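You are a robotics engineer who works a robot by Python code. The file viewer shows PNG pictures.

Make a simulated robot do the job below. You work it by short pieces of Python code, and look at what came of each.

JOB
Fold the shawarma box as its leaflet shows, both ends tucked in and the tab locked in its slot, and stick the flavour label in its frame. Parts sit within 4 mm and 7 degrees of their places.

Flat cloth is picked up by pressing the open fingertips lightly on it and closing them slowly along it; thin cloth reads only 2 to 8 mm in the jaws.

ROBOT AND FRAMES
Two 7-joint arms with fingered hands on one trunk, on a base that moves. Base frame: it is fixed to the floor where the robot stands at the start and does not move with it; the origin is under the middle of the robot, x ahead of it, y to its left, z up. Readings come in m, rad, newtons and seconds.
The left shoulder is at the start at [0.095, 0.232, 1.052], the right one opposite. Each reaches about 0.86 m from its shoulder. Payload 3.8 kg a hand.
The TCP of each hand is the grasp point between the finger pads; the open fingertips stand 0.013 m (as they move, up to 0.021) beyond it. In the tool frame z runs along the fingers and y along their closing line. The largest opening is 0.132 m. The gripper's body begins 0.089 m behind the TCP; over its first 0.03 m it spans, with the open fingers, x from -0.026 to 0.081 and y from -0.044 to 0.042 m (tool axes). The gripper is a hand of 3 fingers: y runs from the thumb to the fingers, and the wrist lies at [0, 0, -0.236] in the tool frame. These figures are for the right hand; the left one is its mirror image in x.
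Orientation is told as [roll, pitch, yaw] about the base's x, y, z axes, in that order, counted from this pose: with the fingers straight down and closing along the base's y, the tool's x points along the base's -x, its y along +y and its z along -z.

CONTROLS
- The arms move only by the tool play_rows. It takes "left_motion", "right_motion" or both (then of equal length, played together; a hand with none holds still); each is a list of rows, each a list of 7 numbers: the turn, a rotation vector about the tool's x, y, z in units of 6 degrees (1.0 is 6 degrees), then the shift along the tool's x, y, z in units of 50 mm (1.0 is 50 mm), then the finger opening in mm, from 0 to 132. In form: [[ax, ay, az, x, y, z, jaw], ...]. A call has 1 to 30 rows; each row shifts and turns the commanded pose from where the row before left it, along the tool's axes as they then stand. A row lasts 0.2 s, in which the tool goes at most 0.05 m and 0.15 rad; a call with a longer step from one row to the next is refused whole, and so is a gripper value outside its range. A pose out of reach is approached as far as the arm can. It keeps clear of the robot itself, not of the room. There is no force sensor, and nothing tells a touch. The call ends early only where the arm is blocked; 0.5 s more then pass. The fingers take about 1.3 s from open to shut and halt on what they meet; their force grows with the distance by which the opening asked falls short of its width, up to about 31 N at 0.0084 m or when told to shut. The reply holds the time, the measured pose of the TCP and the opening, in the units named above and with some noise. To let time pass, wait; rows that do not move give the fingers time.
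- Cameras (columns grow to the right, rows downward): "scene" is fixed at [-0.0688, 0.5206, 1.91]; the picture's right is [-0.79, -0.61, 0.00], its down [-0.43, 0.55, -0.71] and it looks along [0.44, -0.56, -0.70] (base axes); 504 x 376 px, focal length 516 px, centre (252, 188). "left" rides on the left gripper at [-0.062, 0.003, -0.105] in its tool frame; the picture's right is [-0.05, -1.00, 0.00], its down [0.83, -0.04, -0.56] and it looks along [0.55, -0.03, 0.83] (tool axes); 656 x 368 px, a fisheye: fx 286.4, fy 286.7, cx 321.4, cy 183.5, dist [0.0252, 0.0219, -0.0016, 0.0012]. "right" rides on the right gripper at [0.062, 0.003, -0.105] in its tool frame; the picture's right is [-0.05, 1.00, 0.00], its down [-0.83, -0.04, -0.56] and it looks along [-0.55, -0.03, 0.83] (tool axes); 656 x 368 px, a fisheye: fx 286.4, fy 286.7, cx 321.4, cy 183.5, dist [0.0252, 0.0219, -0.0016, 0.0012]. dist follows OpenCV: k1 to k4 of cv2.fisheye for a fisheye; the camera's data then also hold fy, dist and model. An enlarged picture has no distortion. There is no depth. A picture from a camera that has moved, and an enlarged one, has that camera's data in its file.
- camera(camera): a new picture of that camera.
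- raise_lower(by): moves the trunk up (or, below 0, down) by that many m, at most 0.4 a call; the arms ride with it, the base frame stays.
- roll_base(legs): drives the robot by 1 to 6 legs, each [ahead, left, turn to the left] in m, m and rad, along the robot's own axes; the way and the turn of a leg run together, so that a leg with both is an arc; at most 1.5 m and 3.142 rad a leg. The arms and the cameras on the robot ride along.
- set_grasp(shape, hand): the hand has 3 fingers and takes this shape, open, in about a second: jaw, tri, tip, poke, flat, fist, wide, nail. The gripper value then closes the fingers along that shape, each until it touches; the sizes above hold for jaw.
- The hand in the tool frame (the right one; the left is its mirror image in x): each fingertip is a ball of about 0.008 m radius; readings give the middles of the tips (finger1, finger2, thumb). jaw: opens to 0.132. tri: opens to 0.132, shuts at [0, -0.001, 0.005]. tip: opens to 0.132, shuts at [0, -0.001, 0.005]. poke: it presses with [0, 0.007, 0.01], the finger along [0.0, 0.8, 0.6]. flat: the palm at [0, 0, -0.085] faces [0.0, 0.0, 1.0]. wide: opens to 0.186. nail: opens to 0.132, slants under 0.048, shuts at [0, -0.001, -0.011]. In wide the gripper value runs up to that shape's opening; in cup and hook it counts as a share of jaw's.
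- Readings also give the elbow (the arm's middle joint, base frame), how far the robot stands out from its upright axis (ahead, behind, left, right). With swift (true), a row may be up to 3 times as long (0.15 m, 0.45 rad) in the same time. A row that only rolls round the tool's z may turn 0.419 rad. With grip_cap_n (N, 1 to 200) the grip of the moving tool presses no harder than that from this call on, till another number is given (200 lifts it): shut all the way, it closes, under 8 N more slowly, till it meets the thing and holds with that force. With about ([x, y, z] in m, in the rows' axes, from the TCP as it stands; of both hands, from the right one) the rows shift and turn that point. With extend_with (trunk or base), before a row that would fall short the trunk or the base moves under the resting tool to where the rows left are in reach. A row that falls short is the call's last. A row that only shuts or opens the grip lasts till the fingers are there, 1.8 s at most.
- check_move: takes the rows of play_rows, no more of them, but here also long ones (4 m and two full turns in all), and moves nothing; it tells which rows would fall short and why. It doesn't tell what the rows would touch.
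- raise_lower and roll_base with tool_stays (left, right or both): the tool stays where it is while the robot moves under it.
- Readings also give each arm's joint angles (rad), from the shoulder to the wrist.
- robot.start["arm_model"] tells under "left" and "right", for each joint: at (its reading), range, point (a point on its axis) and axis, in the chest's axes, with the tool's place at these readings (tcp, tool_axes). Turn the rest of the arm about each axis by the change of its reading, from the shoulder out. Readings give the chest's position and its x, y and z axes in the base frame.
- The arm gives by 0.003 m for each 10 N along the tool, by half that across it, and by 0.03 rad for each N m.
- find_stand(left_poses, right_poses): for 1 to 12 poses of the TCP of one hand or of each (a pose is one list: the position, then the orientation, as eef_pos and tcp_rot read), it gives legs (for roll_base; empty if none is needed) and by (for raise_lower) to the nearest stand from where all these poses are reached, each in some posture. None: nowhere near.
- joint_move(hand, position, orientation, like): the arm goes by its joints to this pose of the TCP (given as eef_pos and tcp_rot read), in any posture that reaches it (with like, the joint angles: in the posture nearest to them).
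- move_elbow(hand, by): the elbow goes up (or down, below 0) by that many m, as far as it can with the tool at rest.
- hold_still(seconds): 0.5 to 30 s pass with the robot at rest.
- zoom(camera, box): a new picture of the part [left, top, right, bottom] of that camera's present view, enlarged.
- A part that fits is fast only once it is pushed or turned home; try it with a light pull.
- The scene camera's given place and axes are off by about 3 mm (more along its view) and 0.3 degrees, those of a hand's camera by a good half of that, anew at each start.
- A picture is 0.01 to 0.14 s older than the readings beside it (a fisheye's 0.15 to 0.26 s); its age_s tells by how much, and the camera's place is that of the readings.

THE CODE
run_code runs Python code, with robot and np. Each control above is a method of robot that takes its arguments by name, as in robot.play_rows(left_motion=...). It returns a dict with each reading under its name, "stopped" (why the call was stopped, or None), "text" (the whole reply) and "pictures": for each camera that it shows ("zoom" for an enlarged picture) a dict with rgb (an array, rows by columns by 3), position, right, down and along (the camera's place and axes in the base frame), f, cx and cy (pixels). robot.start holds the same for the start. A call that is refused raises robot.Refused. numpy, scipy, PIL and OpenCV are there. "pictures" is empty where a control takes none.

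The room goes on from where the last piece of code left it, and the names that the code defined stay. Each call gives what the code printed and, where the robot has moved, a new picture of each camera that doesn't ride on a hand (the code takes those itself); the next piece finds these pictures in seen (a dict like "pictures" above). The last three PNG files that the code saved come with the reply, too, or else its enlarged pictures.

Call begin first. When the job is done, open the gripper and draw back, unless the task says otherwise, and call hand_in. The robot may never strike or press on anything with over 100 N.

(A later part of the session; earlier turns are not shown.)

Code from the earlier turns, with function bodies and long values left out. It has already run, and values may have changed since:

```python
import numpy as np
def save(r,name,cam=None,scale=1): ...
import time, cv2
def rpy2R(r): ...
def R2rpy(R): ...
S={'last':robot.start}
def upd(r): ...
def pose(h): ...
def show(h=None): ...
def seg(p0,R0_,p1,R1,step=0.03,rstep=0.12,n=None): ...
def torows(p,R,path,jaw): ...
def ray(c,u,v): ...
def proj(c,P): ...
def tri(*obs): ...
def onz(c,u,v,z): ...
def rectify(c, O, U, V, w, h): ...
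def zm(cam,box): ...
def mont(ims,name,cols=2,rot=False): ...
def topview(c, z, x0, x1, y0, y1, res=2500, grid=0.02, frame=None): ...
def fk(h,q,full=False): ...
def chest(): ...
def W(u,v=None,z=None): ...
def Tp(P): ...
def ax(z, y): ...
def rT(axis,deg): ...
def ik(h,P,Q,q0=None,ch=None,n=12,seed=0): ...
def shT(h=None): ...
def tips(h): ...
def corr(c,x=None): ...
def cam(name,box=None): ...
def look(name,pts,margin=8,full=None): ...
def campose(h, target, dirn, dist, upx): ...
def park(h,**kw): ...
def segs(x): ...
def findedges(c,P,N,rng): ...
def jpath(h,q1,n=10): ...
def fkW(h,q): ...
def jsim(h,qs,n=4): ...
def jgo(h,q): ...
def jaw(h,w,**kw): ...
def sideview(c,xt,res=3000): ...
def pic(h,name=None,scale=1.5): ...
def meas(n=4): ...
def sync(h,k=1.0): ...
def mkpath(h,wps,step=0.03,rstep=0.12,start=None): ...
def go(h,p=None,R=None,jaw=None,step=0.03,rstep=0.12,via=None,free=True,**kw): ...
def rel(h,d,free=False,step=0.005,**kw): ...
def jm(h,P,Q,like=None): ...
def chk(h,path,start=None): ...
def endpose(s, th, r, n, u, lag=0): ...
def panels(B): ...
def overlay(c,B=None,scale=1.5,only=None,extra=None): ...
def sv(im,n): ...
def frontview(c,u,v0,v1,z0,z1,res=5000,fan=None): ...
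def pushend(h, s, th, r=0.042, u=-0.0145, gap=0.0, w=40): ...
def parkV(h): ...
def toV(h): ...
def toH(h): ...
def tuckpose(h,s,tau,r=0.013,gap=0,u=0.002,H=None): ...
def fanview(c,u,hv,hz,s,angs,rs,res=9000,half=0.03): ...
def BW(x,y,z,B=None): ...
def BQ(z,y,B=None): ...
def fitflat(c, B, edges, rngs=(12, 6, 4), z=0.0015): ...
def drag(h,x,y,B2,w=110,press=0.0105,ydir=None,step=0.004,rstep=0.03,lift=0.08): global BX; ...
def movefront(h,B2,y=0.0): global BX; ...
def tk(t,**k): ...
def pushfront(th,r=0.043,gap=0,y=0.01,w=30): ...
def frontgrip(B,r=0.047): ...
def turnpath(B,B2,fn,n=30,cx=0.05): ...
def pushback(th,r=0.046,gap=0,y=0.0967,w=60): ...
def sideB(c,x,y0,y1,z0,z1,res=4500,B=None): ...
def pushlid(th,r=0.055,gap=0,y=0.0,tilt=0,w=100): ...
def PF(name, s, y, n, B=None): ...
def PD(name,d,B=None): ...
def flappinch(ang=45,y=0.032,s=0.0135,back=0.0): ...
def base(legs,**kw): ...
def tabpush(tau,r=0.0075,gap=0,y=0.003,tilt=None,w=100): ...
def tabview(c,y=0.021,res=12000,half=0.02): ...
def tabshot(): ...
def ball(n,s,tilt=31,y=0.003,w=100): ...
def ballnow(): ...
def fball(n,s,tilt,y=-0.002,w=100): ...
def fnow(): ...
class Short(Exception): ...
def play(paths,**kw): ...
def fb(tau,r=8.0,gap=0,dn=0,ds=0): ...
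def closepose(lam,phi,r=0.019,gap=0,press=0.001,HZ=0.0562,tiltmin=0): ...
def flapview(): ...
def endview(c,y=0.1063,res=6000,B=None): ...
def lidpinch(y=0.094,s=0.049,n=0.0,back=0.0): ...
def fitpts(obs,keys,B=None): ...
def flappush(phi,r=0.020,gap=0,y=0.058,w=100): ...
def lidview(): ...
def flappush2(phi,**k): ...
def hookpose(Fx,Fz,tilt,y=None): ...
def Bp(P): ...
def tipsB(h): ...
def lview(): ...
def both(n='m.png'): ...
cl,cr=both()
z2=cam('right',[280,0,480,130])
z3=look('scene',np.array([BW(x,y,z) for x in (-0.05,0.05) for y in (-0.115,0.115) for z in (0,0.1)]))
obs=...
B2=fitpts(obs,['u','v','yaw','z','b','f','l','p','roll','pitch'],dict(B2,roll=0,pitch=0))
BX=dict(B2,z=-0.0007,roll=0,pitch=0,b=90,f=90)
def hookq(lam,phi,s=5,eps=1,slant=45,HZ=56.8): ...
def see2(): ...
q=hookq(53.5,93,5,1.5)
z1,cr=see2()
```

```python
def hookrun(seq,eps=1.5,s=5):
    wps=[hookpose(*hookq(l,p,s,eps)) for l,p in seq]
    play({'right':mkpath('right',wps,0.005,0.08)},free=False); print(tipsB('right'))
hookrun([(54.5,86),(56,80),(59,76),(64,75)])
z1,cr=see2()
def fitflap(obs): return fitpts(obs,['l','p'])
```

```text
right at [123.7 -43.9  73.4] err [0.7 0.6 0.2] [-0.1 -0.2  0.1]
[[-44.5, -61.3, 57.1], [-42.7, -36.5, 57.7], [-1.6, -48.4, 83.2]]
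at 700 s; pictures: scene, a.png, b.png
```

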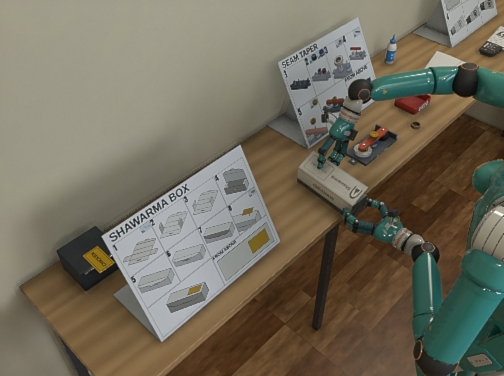

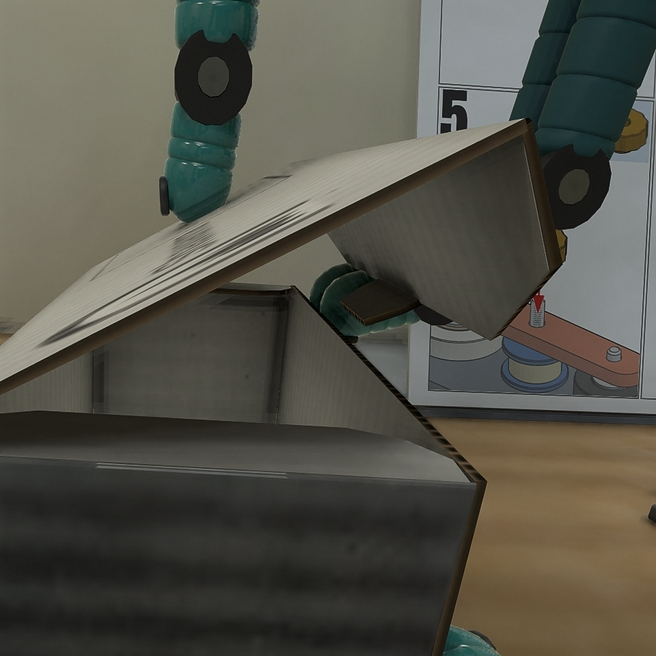

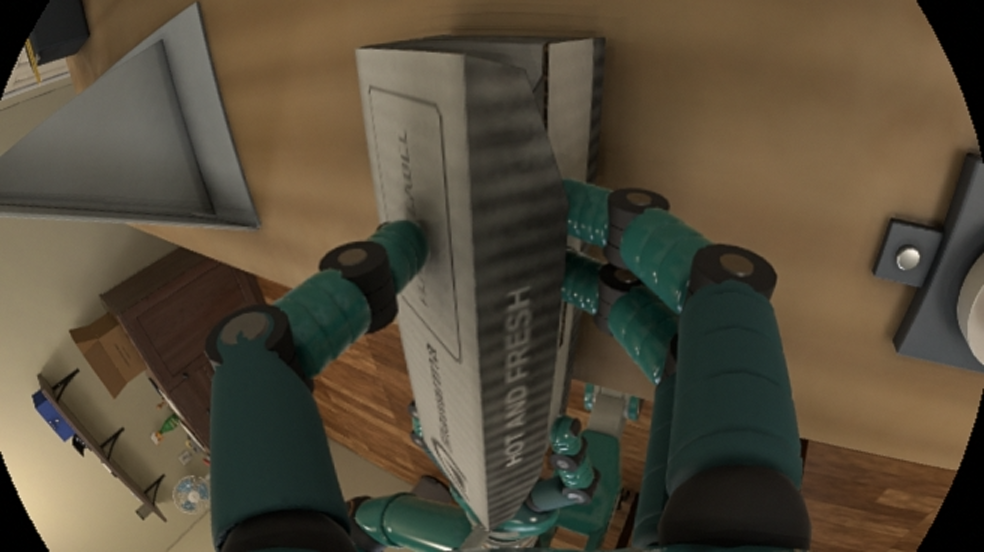

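```python
B3=fitpts([(z1,1,'p',0,106.3,(528,122)),(z1,1,'p',14,102.5,(559,262)),(z1,1,'p',28.3,67,(498,337)),(z1,1,'t',11,16,(366,321)),(z1,1,'t',0,21,(417,302)),(z1,1,'f',56.6,-106.3,(482,481)),(z1,1,'f',56.6,106.3,(293,288))],['l','p','t','v','z','yaw'],dict(BX,l=64,p=76))
for n,s,y in [('p',28.3,-48),('p',0,-48),('f',56.6,0),('t',11,0)]: print(n,Bp(PF(n,s/1000,y/1000,0,B3)))
sv(overlay(z1,B3,scale=1,only=['f','b','l','p','t','slot']),'a.png')
```

```text
{'l': 61.9755, 'p': 83.03, 't': 98.3322, 'v': -0.0186, 'z': -0.0004, 'yaw': 85.9475} [-0.2  0.9 -0.9  0.3 -0.4 -1.5 -1.2  0.2  6.1 -2.  13.1 -0.8  0.2  1.4]
p [-48.2 -47.7  66.9]
p [-32.  -47.9  90. ]
f [-37.6   0.2  56.2]
t [-37.9   0.2  61.9]
at 700 s; pictures: a.png
```

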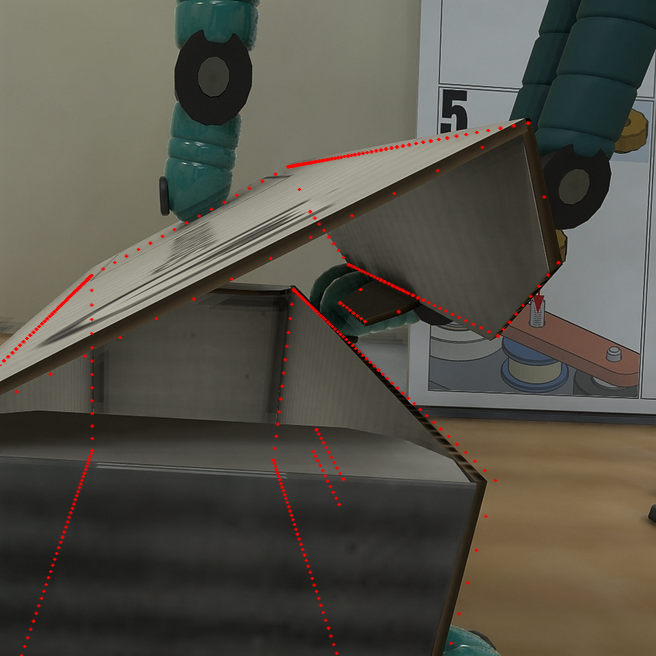

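```python
def hookrun(seq,eps=1.5,s=5,xmax=-43.3):
    qs=[hookq(l,p,s,eps) for l,p in seq]
    wps=[hookpose(min(q[0],xmax),q[1],q[2]) for q in qs]
    play({'right':mkpath('right',wps,0.006,0.1)},free=False); print(tipsB('right'))
hookrun([(68,75),(73,74),(78,72)])
z1=cam('left',[290,20,470,170]); sv(z1['rgb'],'a.png')
cr=pic('right','b.png')
```

```text
right at [122.8 -47.   58.4] err [-0.   0.8 -0.1] [ 0.1 -0.1 -0.1]
[[-43.3, -60.5, 38.2], [-43.8, -35.9, 37.8], [-8.6, -48.2, 72.1]]
at 701 s; pictures: scene, a.png, b.png
```

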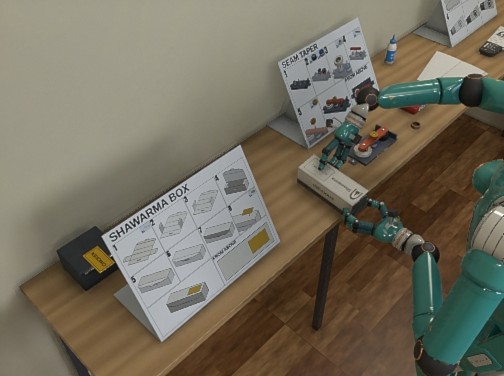

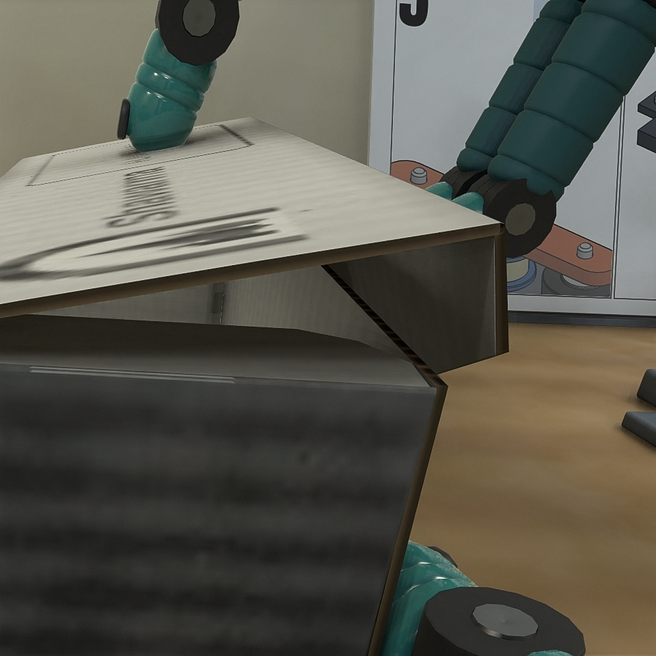

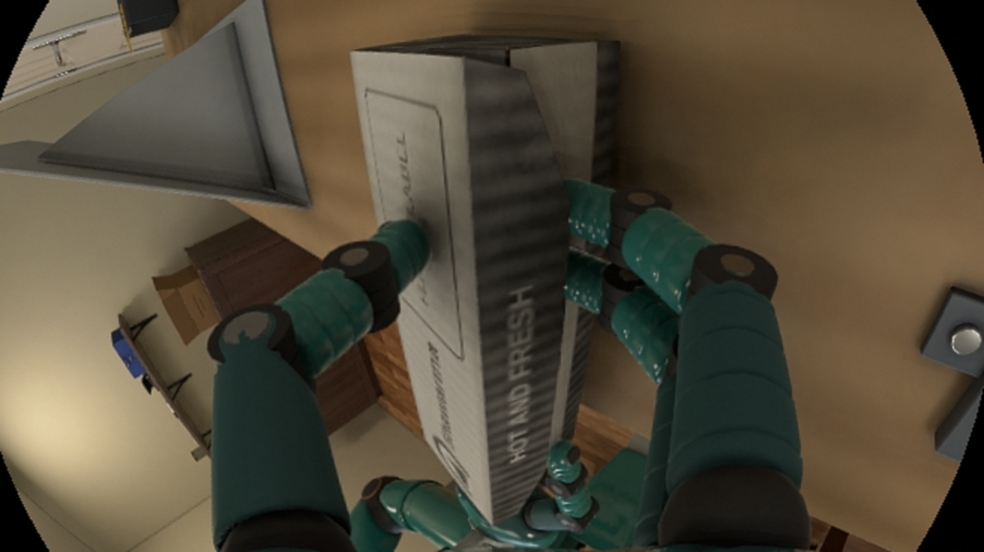

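```python
obs=[(z1,1,'p',0,106.3,(501,228)),(z1,1,'p',14,102.5,(503,353)),(z1,1,'f',56.6,-106.3,(441,386)),(z1,1,'p',0,-106.3,(250,120)),(z1,1,'l',0,-106.3,(22,159)),
(cr,1.5,'l',0,-106.3,(352,52)),(cr,1.5,'p',0,-106.3,(463,57)),(cr,1.5,'p',14,-102.5,(524,69)),(cr,1.5,'f',56.6,106.3,(509,50)),(cr,1.5,'f',0,106.3,(621,41))]
B3=fitpts(obs,['l','p','v','z','yaw','u'],dict(BX,l=78,p=76))
for n,s,y in [('p',28.3,-48),('p',0,-48),('f',56.6,0),('f',56.6,48),('t',11,0)]: print(n,Bp(PF(n,s/1000,y/1000,0,B3)))
sv(overlay(z1,B3,scale=1,only=['f','b','l','p','t','slot']),'a.png')
sv(overlay(cr,B3,scale=1.5,only=['f','b','l','p','t','slot']),'b.png')
```

```text
{'l': 77.8614, 'p': 78.3663, 'v': -0.0177, 'z': 0.0001, 'yaw': 85.6914, 'u': 0.0751} [-1.8  0.1  0.  -0.1 10.3 -0.4  0.1  2.1  2.   5.8 -0.2 -0.7 -1.3 -0.  -0.9  0.4 -0.1  0.2 -0.2  0.5]
p [-49.4 -45.9  46.4]
p [-38.  -46.1  72.3]
f [-36.7   1.9  56.7]
f [-37.5 -46.1  56.7]
t [-38.3   1.9  42.9]
at 701 s; pictures: a.png, b.png
```

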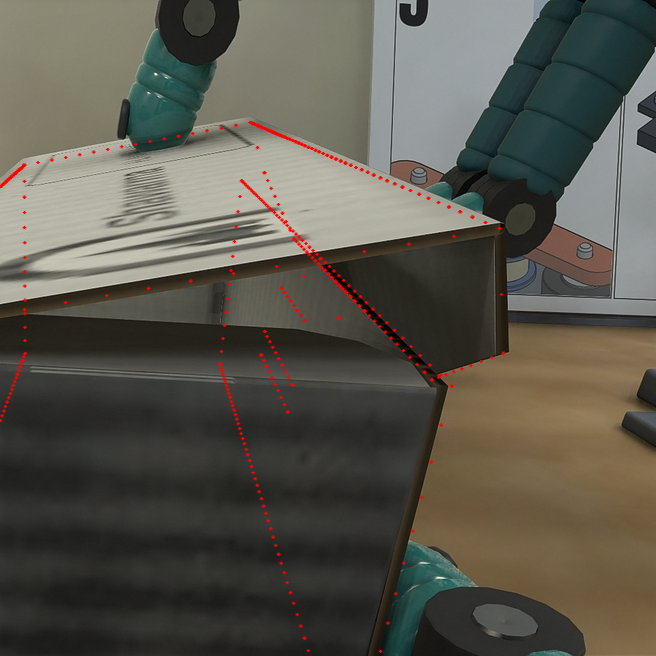

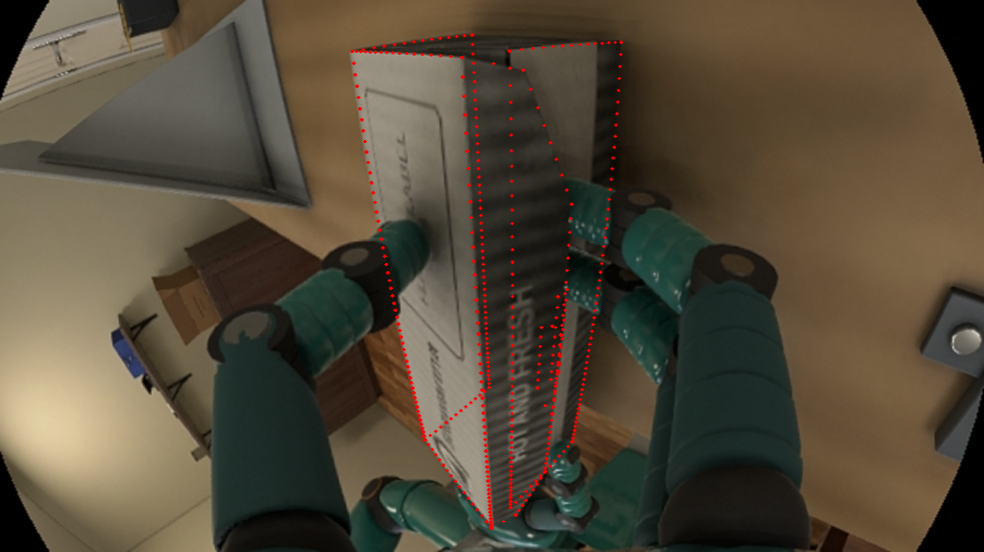

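```python
hookrun([(84,69),(89.5,66)],xmax=-44.3)
z1=cam('left',[290,40,470,190]); sv(z1['rgb'],'a.png')
cr=pic('right','b.png')
```

```text
right at [124.2 -51.8  47.5] err [1.7 0.1 1.3] [ 0.1 -0.2  0.1]
[[-44.4, -62.3, 25.2], [-45.1, -37.5, 24.8], [-15.9, -49.8, 64.4]]
at 702 s; pictures: scene, a.png, b.png
```

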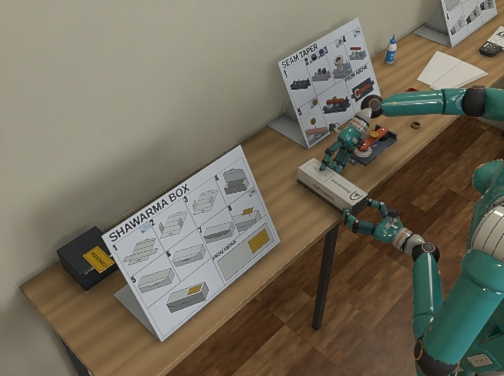

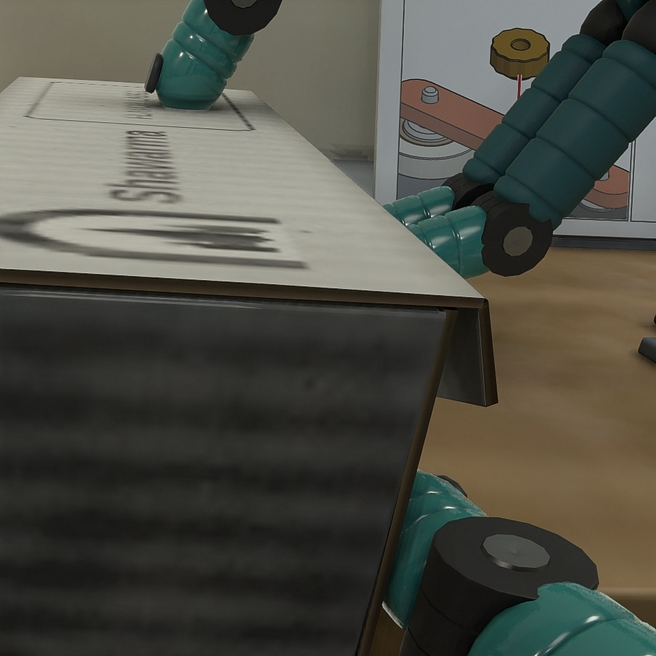

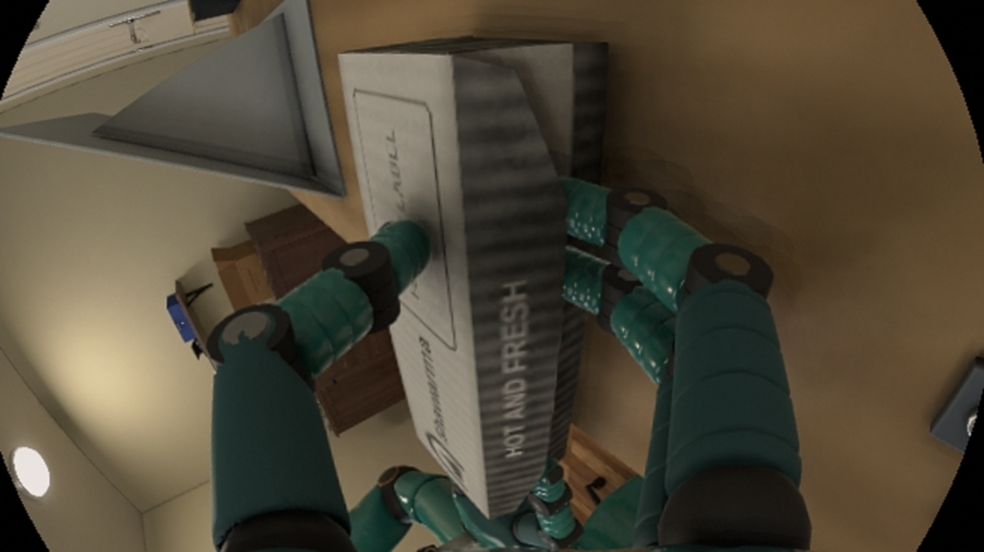

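```python
play({'right':mkpath('right',[hookpose(-47,22.8,58),hookpose(-53,21.8,61)],0.003,0.05)},free=False); print(tipsB('right'))
z1=cam('left',[290,40,470,190]); sv(z1['rgb'],'a.png')
cr=pic('right','b.png')
```

```text
right at [121.9 -63.2  45.4] err [0.1 0.5 0.4] [ 0.2 -0.3 -0.1]
[[-51.0, -60.5, 21.5], [-51.3, -36.4, 23.2], [-30.2, -47.8, 64.2]]
at 703 s; pictures: scene, a.png, b.png
```

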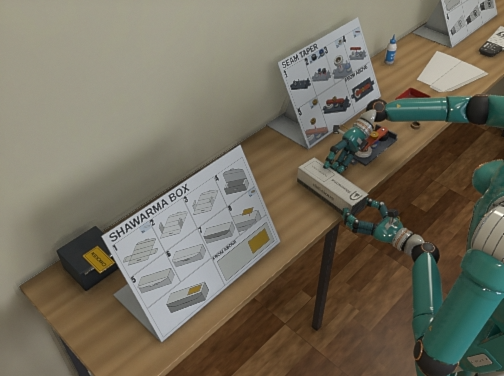

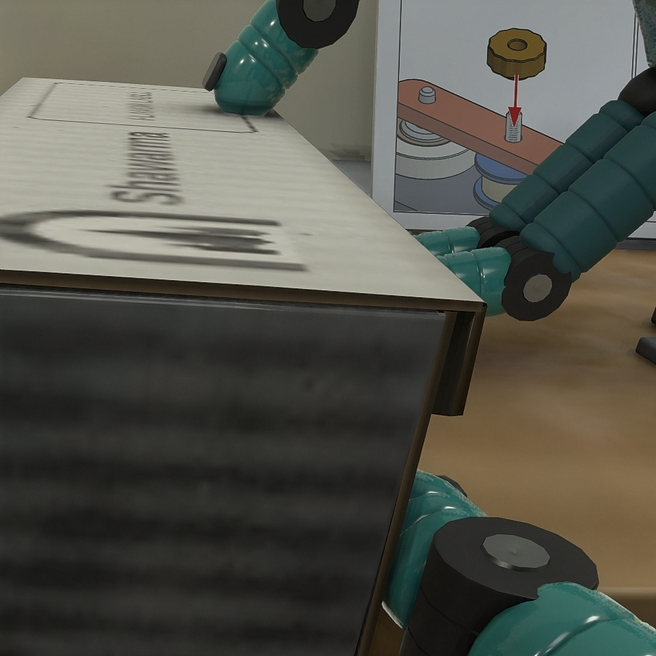

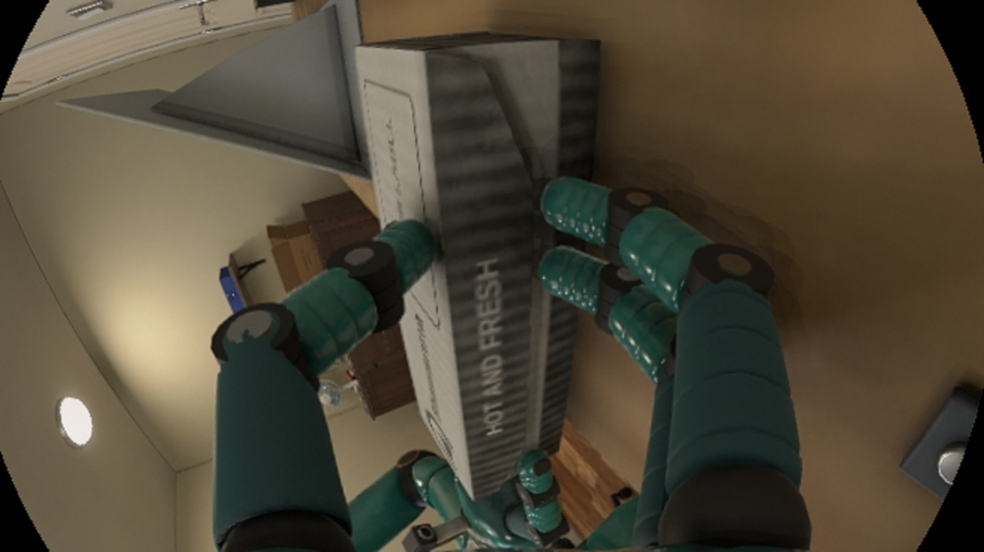

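```python
obs=[(z1,1,'p',0,106.3,(482,307)),(z1,1,'p',14,102.5,(458,415)),(z1,1,'f',56.6,-106.3,(452,314)),(z1,1,'l',0,-106.3,(23,80)),
(cr,1.5,'l',0,-106.3,(357,46)),(cr,1.5,'p',0,-106.3,(425,52)),(cr,1.5,'p',14,-102.5,(483,60)),(cr,1.5,'f',0,106.3,(601,40))]
B3=fitpts(obs,['l','p','v','z','yaw','u'],dict(BX,l=90,p=88))
for n,s,y in [('p',28.3,-48),('p',0,-48),('f',56.6,0),('f',56.6,48),('t',11,0)]: print(n,Bp(PF(n,s/1000,y/1000,0,B3)))
z2=look('right',np.array([PF('f',s,y,0,B3) for s in (0.01,0.05) for y in (-0.04,0.035)]))
sv(z2['rgb'],'a.png'); sv(overlay(z2,B3,scale=1,only=['p','t','slot']),'b.png')
```

```text
{'l': 90.0635, 'p': 78.7996, 'v': -0.0182, 'z': -0.0006, 'yaw': 85.3045, 'u': 0.076} [-4.1  0.6  0.  -0.4  4.3  0.2  2.5  5.  -2.2 -0.7 -2.3 -0.4 -2.3  1.2 -1.2 -0.1]
p [-45.8 -46.6  29.1]
p [-40.4 -46.7  56.9]
f [-37.2   1.3  56. ]
f [-38.3 -46.7  56. ]
t [-33.8   1.2  27.9]
at 703 s; pictures: a.png, b.png
```

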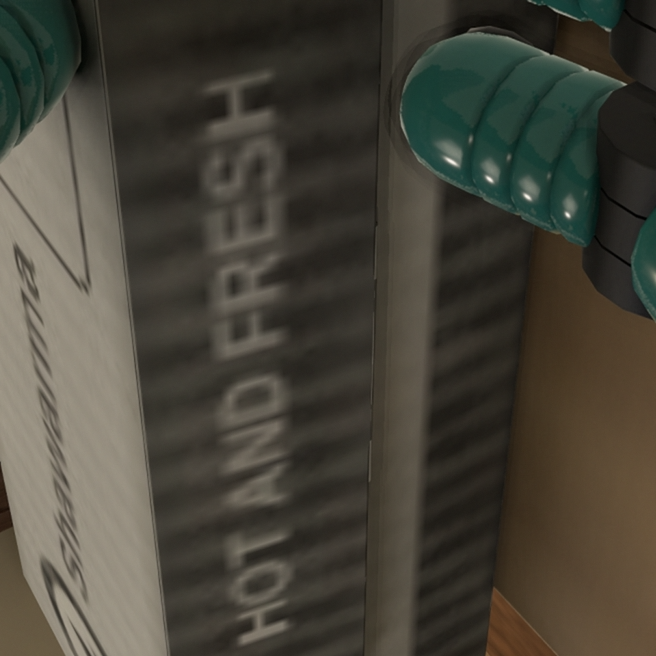

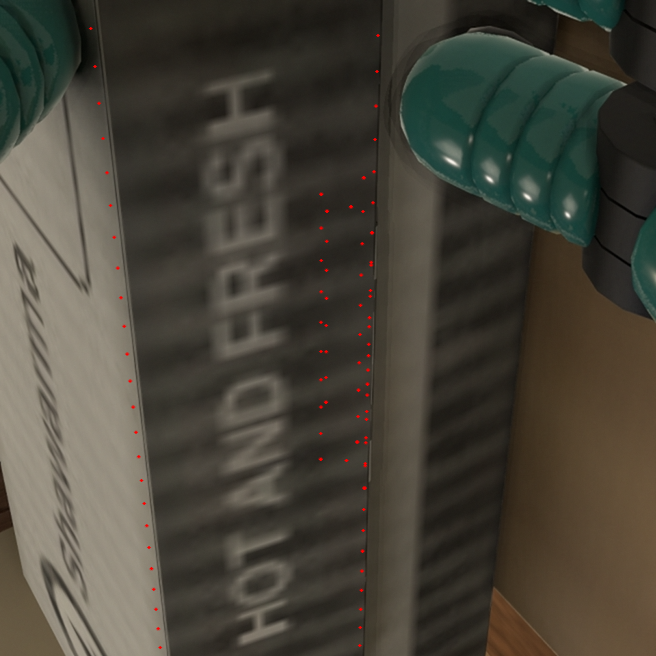

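```python
z1=look('left',np.array([BW(x,0.106,z) for x in (-0.045,-0.028) for z in (0.038,0.060)]),margin=2)
sv(z1['rgb'],'a.png')
O=BW(-0.02,0.1063,0.066)
im1=rectify(z1,O,BW(-0.05,0.1063,0.066)-O,np.array([0,0,-0.03]),600,600)
O=BW(-0.02,0.1025,0.066)
im2=rectify(z1,O,BW(-0.05,0.1025,0.066)-O,np.array([0,0,-0.03]),600,600)
mont([im1,im2],'b.png')
```

```text
at 703 s; pictures: a.png, b.png
```

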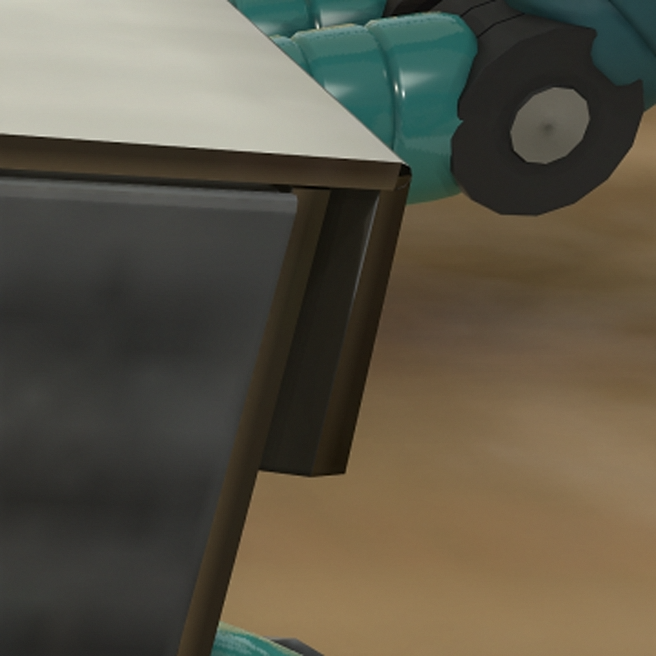

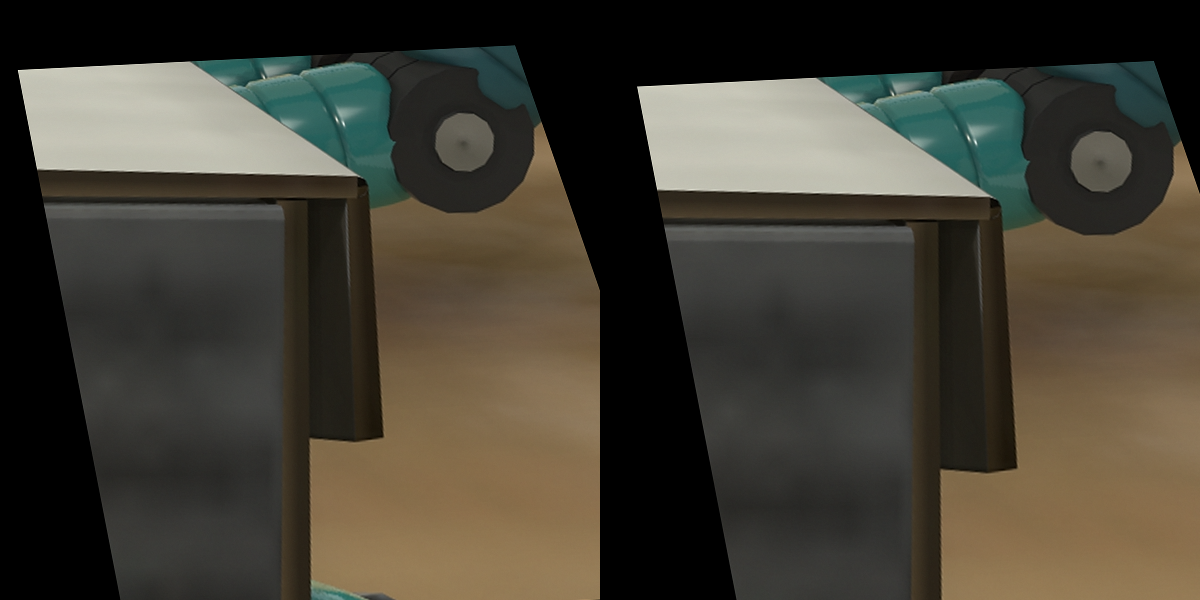

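```python
BX=dict(B3,l=90,p=80)
def tpose(Fx,Fz,zt=65.0,y=None):
    tilt=np.degrees(np.arcsin((zt-Fz)/49.5))-1.16
    return hookpose(Fx,Fz,tilt,y)
print(tipsB('right'))
play({'right':mkpath('right',[tpose(-54,26),tpose(-55,35)],0.003,0.06)},free=False); print(tipsB('right'))
def corner():
    z=look('left',np.array([BW(x,0.106,z) for x in (-0.052,-0.026) for z in (0.036,0.066)]),margin=2)
    O=BW(-0.022,0.1063,0.066); im1=rectify(z,O,BW(-0.052,0.1063,0.066)-O,np.array([0,0,-0.03]),450,450)
    O=BW(-0.022,0.1025,0.066); im2=rectify(z,O,BW(-0.052,0.1025,0.066)-O,np.array([0,0,-0.03]),450,450)
    return np.vstack([im1[:240],im2[240:]])
ims=[corner()]
for x in (-48,-45,-42):
    play({'right':mkpath('right',[tpose(x,35)],0.002,0.06)},free=False); print(tipsB('right'))
    ims.append(corner())
mont(ims,'a.png',cols=2); cr=pic('right','b.png')
```

```text
[[-46.4, -62.0, 21.5], [-47.3, -37.9, 23.2], [-26.0, -48.9, 64.2]]
right at [120.9 -62.5  53.9] err [ 0.2 -1.7  0.9] [0.  0.2 0.2]
[[-55.6, -60.6, 34.6], [-56.7, -36.7, 35.6], [-18.8, -48.1, 64.5]]
right at [121.7 -56.   53.9] err [ 0.4 -2.1  0.9] [0.  0.2 0.2]
[[-49.1, -60.9, 34.6], [-50.1, -37.0, 35.6], [-11.1, -48.0, 66.5]]
right at [122.4 -52.4  54.5] err [ 0.9 -1.5  1.5] [0.  0.2 0.3]
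[[-45.4, -61.3, 35.2], [-46.5, -37.5, 36.2], [-7.4, -48.9, 66.6]]
right at [123.  -49.2  54.1] err [ 1.3 -1.3  1.1] [0.2 0.1 0.2]
[[-42.1, -61.7, 34.7], [-43.2, -37.8, 35.8], [-4.2, -49.4, 65.1]]
at 708 s; pictures: scene, a.png, b.png
```

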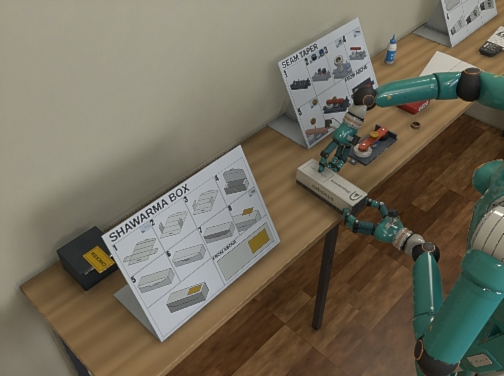

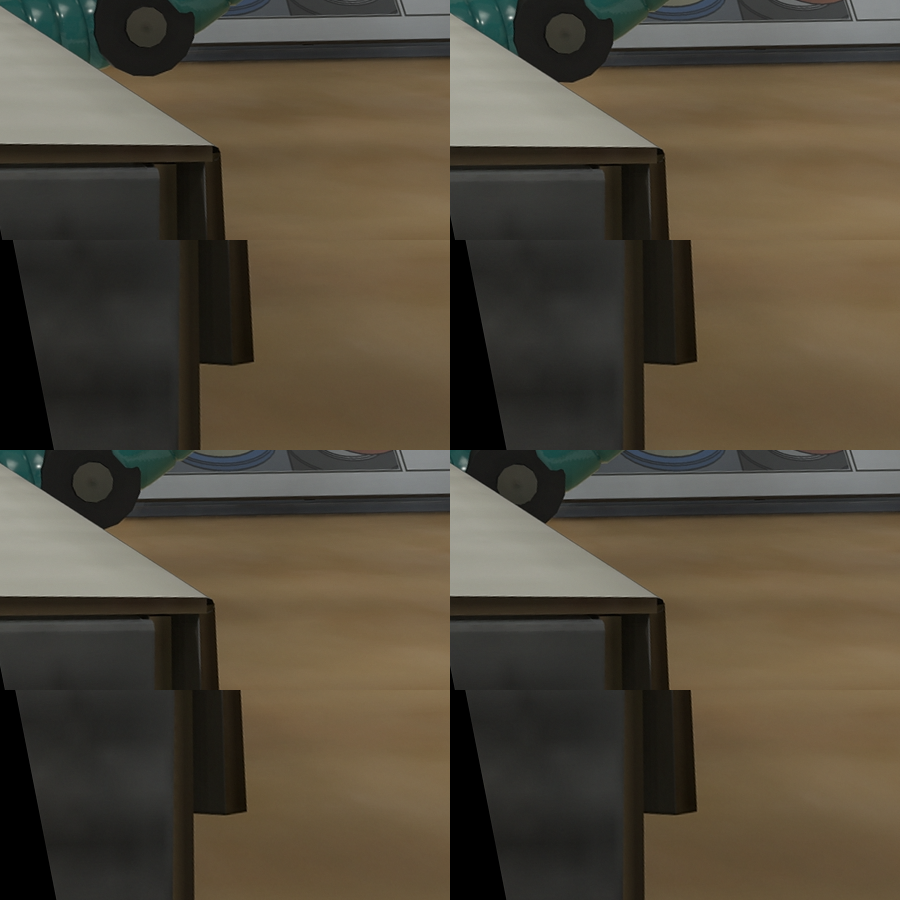

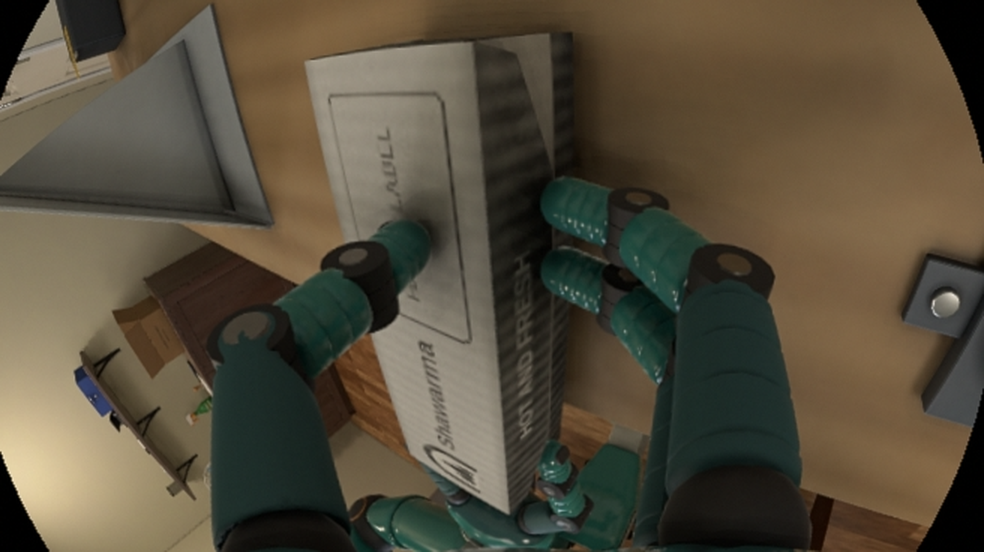

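```python
z2=cam('right',[180,0,420,110]); sv(z2['rgb'],'a.png')
z3=cam('right',[300,90,430,260]); sv(z3['rgb'],'b.png')
sv(overlay(z2,BX,scale=1,only=['f','l','p']),'c.png')
print(tipsB('right'),tipsB('left')); print(S['last']['right_fingertips'])
```

```text
[[-42.1, -61.7, 34.7], [-43.2, -37.8, 35.8], [-4.2, -49.4, 65.1]] [[41.5, 94.7, 34.1], [40.9, 95.2, 9.5], [-39.7, 92.7, 21.1]]
[[0.0123, 0.0237, 0.0066], [-0.0116, 0.0239, 0.0052], [0.0, -0.0249, 0.0046]]
at 708 s; pictures: a.png, b.png, c.png
```

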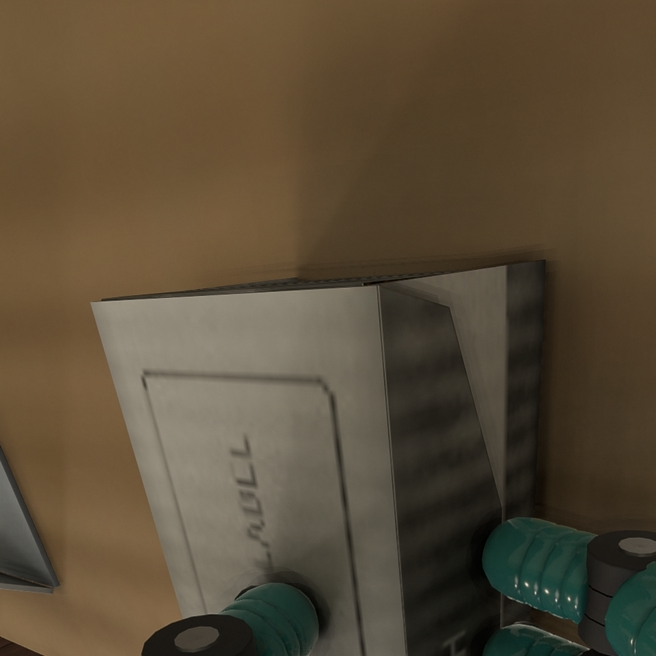

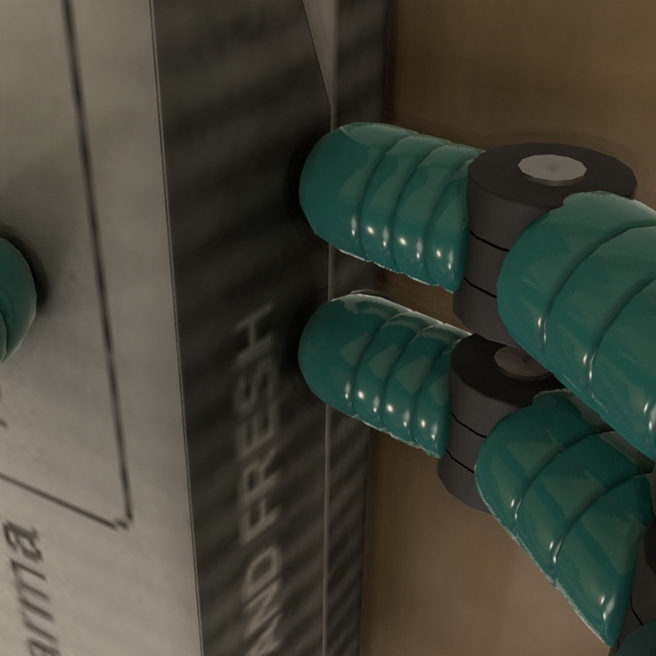

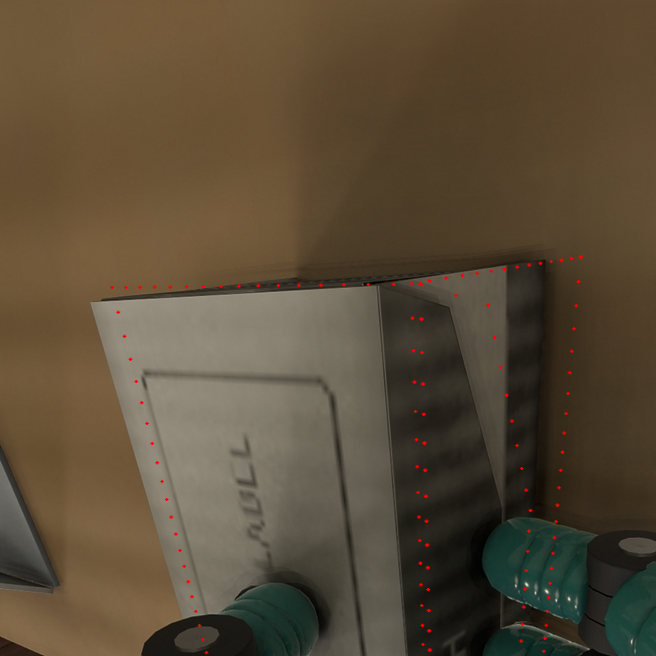

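```python
B3=fitpts([(z2,1,'l',0,-106.3,(93,303)),(z2,1,'p',0,-106.3,(379,287)),(z2,1,'p',14,-102.5,(450,306)),(z2,1,'f',0,106.3,(545,261)),(z2,1,'p',28.3,-67,(501,505)),(z1,1,'p',0,106.3,(398,177))],['v','yaw','u','p'],BX)
BX=dict(B3,p=80); print(tipsB('right'))
ims=[]
for zt in (65.3,66.5,67.7,69):
    play({'right':mkpath('right',[tpose(-54,35+zt-65,zt)],0.002,0.06)},free=False); print(tipsB('right')[2])
    ims.append(corner())
mont(ims,'a.png',cols=2)
```

```text
{'v': -0.0149, 'yaw': 87.2756, 'u': 0.0748, 'p': 81.0676} [ 2.2  0.4 -0.5 -0.6 -3.1  0.1  1.6 -1.2  0.7  0.  -0.1  1.5]
[[-47.5, -61.6, 34.7], [-47.8, -37.7, 35.8], [-9.2, -50.6, 65.1]]
right at [120.8 -55.1  52.2] err [-0.2 -0.3 -1.1] [0.3 0.3 0.4]
[-14.6, -48.0, 64.4]
right at [120.2 -54.7  54.2] err [-0.7  0.2 -0.3] [0.2 0.2 0.4]
[-14.5, -47.1, 66.0]
right at [121.2 -56.6  55.9] err [ 0.3 -1.7  0.2] [0.2 0.2 0.4]
[-19.1, -48.4, 66.6]
right at [121.6 -54.8  57.2] err [0.7 0.1 0.2] [0.2 0.2 0.4]
[-15.9, -48.7, 67.6]
at 711 s; pictures: scene, a.png
```

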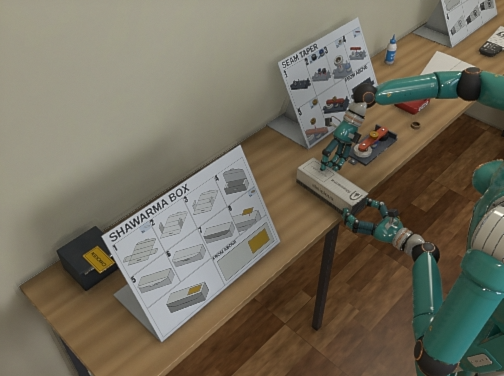

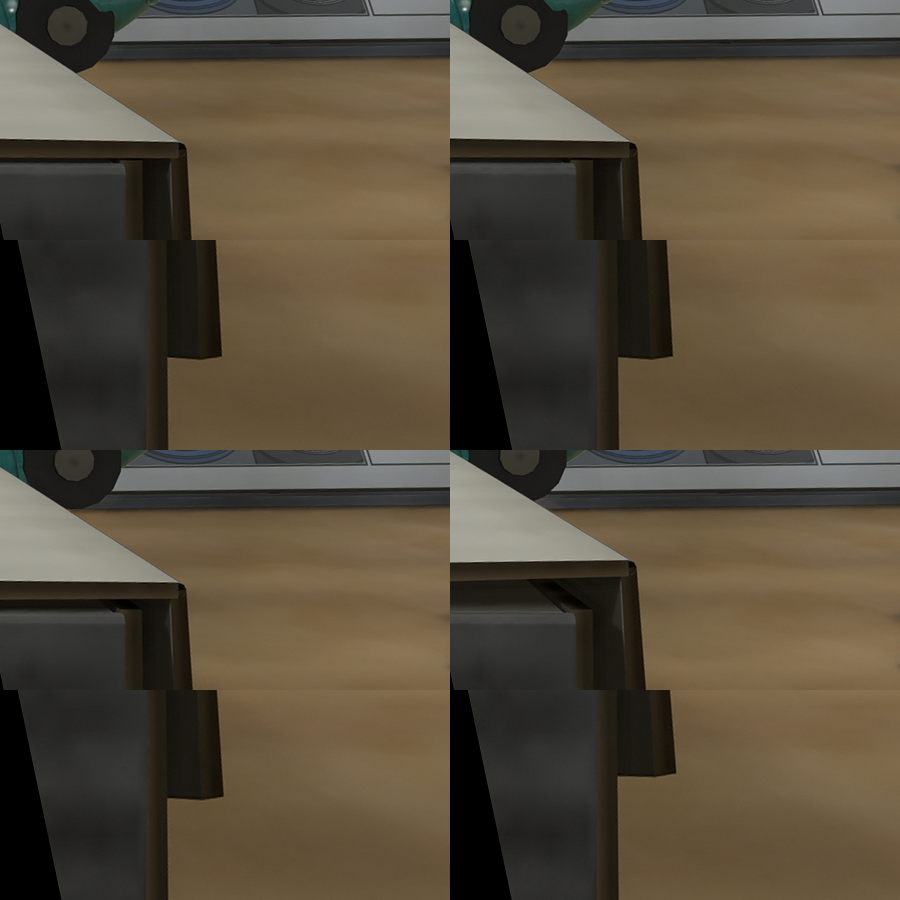

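```python
ims=[]
play({'right':mkpath('right',[tpose(-52,35,65)],0.002,0.06)},free=False); print(tipsB('right'))
for x in (-45,-41,-38,-35):
    play({'right':mkpath('right',[tpose(x,34,65)],0.002,0.06)},free=False); print(tipsB('right'),tipsB('left'))
    ims.append(corner())
mont(ims,'a.png',cols=2); cr=pic('right','b.png')
```

```text
right at [121.3 -53.5  53.6] err [ 0.2 -0.6  0.6] [0.2 0.2 0.3]
[[-51.5, -60.6, 34.2], [-52.6, -36.7, 35.3], [-13.4, -48.2, 66.4]]
right at [121.6 -46.8  53.4] err [ 0.2 -0.5  0.9] [0.1 0.1 0.2]
[[-44.4, -60.5, 33.7], [-45.5, -36.6, 34.7], [-8.4, -48.0, 64.9]] [[41.4, 91.8, 33.9], [40.7, 92.3, 9.4], [-39.9, 92.6, 21.1]]
right at [122.  -44.6  53.5] err [ 0.5 -2.3  1. ] [-0.1  0.1  0.2]
[[-42.3, -60.9, 33.8], [-43.3, -37.0, 34.8], [-6.4, -48.7, 65.2]] [[41.5, 91.9, 34.0], [40.9, 92.4, 9.4], [-39.8, 92.5, 21.0]]
right at [120.8 -41.1  53.9] err [-0.9 -1.7  1.4] [-0.   0.1  0.2]
[[-40.1, -59.4, 35.0], [-40.5, -34.5, 34.5], [-2.9, -47.4, 65.6]] [[41.8, 92.1, 33.9], [41.2, 92.6, 9.4], [-39.5, 92.4, 21.1]]
right at [123.2 -39.4  52.1] err [ 1.3 -3.  -0.4] [-0.3  0.1  0.2]
[[-37.8, -61.5, 32.5], [-38.1, -36.8, 32.1], [-1.0, -49.6, 63.7]] [[42.8, 91.6, 34.0], [42.2, 92.1, 9.5], [-38.4, 91.6, 21.2]]
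at 716 s; pictures: scene, a.png, b.png
```

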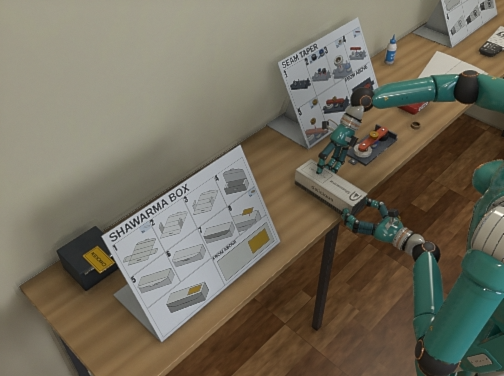

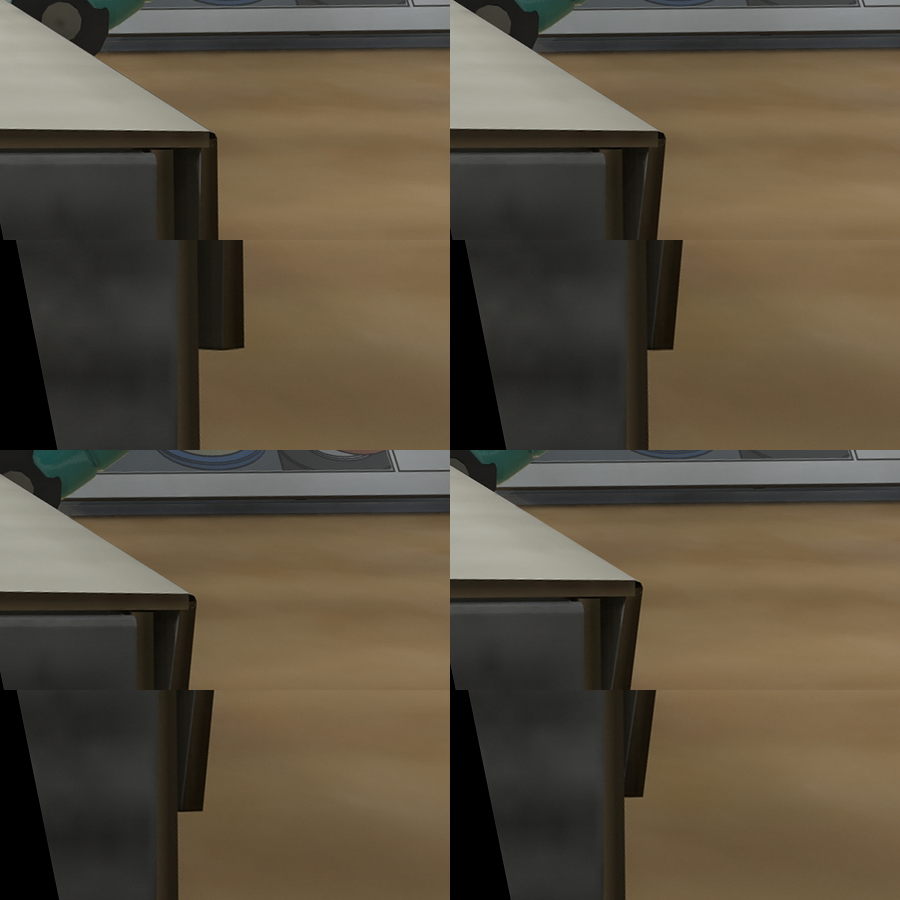

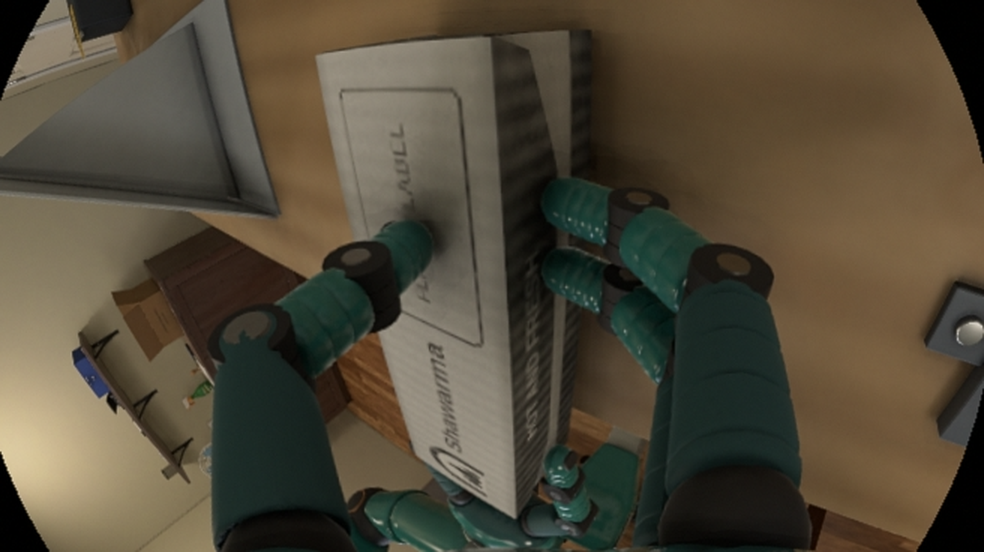

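```python
ims=[]
for x in (-43,-48,-54):
    play({'right':mkpath('right',[tpose(x,34,65)],0.002,0.06)},free=False); print(tipsB('right'))
    ims.append(corner())
upd(robot.hold_still(seconds=2)); ims.append(corner())
mont(ims,'a.png',cols=2); cr=pic('right','b.png')
```

```text
right at [121.4 -44.3  52.5] err [-0.1  0.   0. ] [-0.   0.2  0.2]
[[-42.4, -60.1, 34.5], [-42.5, -35.4, 35.1], [-4.4, -47.1, 64.7]]
right at [121.6 -48.8  52. ] err [ 0.4  0.5 -0.5] [-0.   0.2  0.4]
[[-48.2, -61.1, 34.0], [-47.7, -37.0, 33.2], [-8.9, -47.4, 64.2]]
right at [121.1 -56.   52.7] err [ 0.1 -0.7  0.2] [0.1 0.1 0.2]
[[-55.4, -60.9, 34.7], [-54.9, -36.8, 33.9], [-17.5, -47.9, 64.2]]
at 721 s; pictures: scene, a.png, b.png
```

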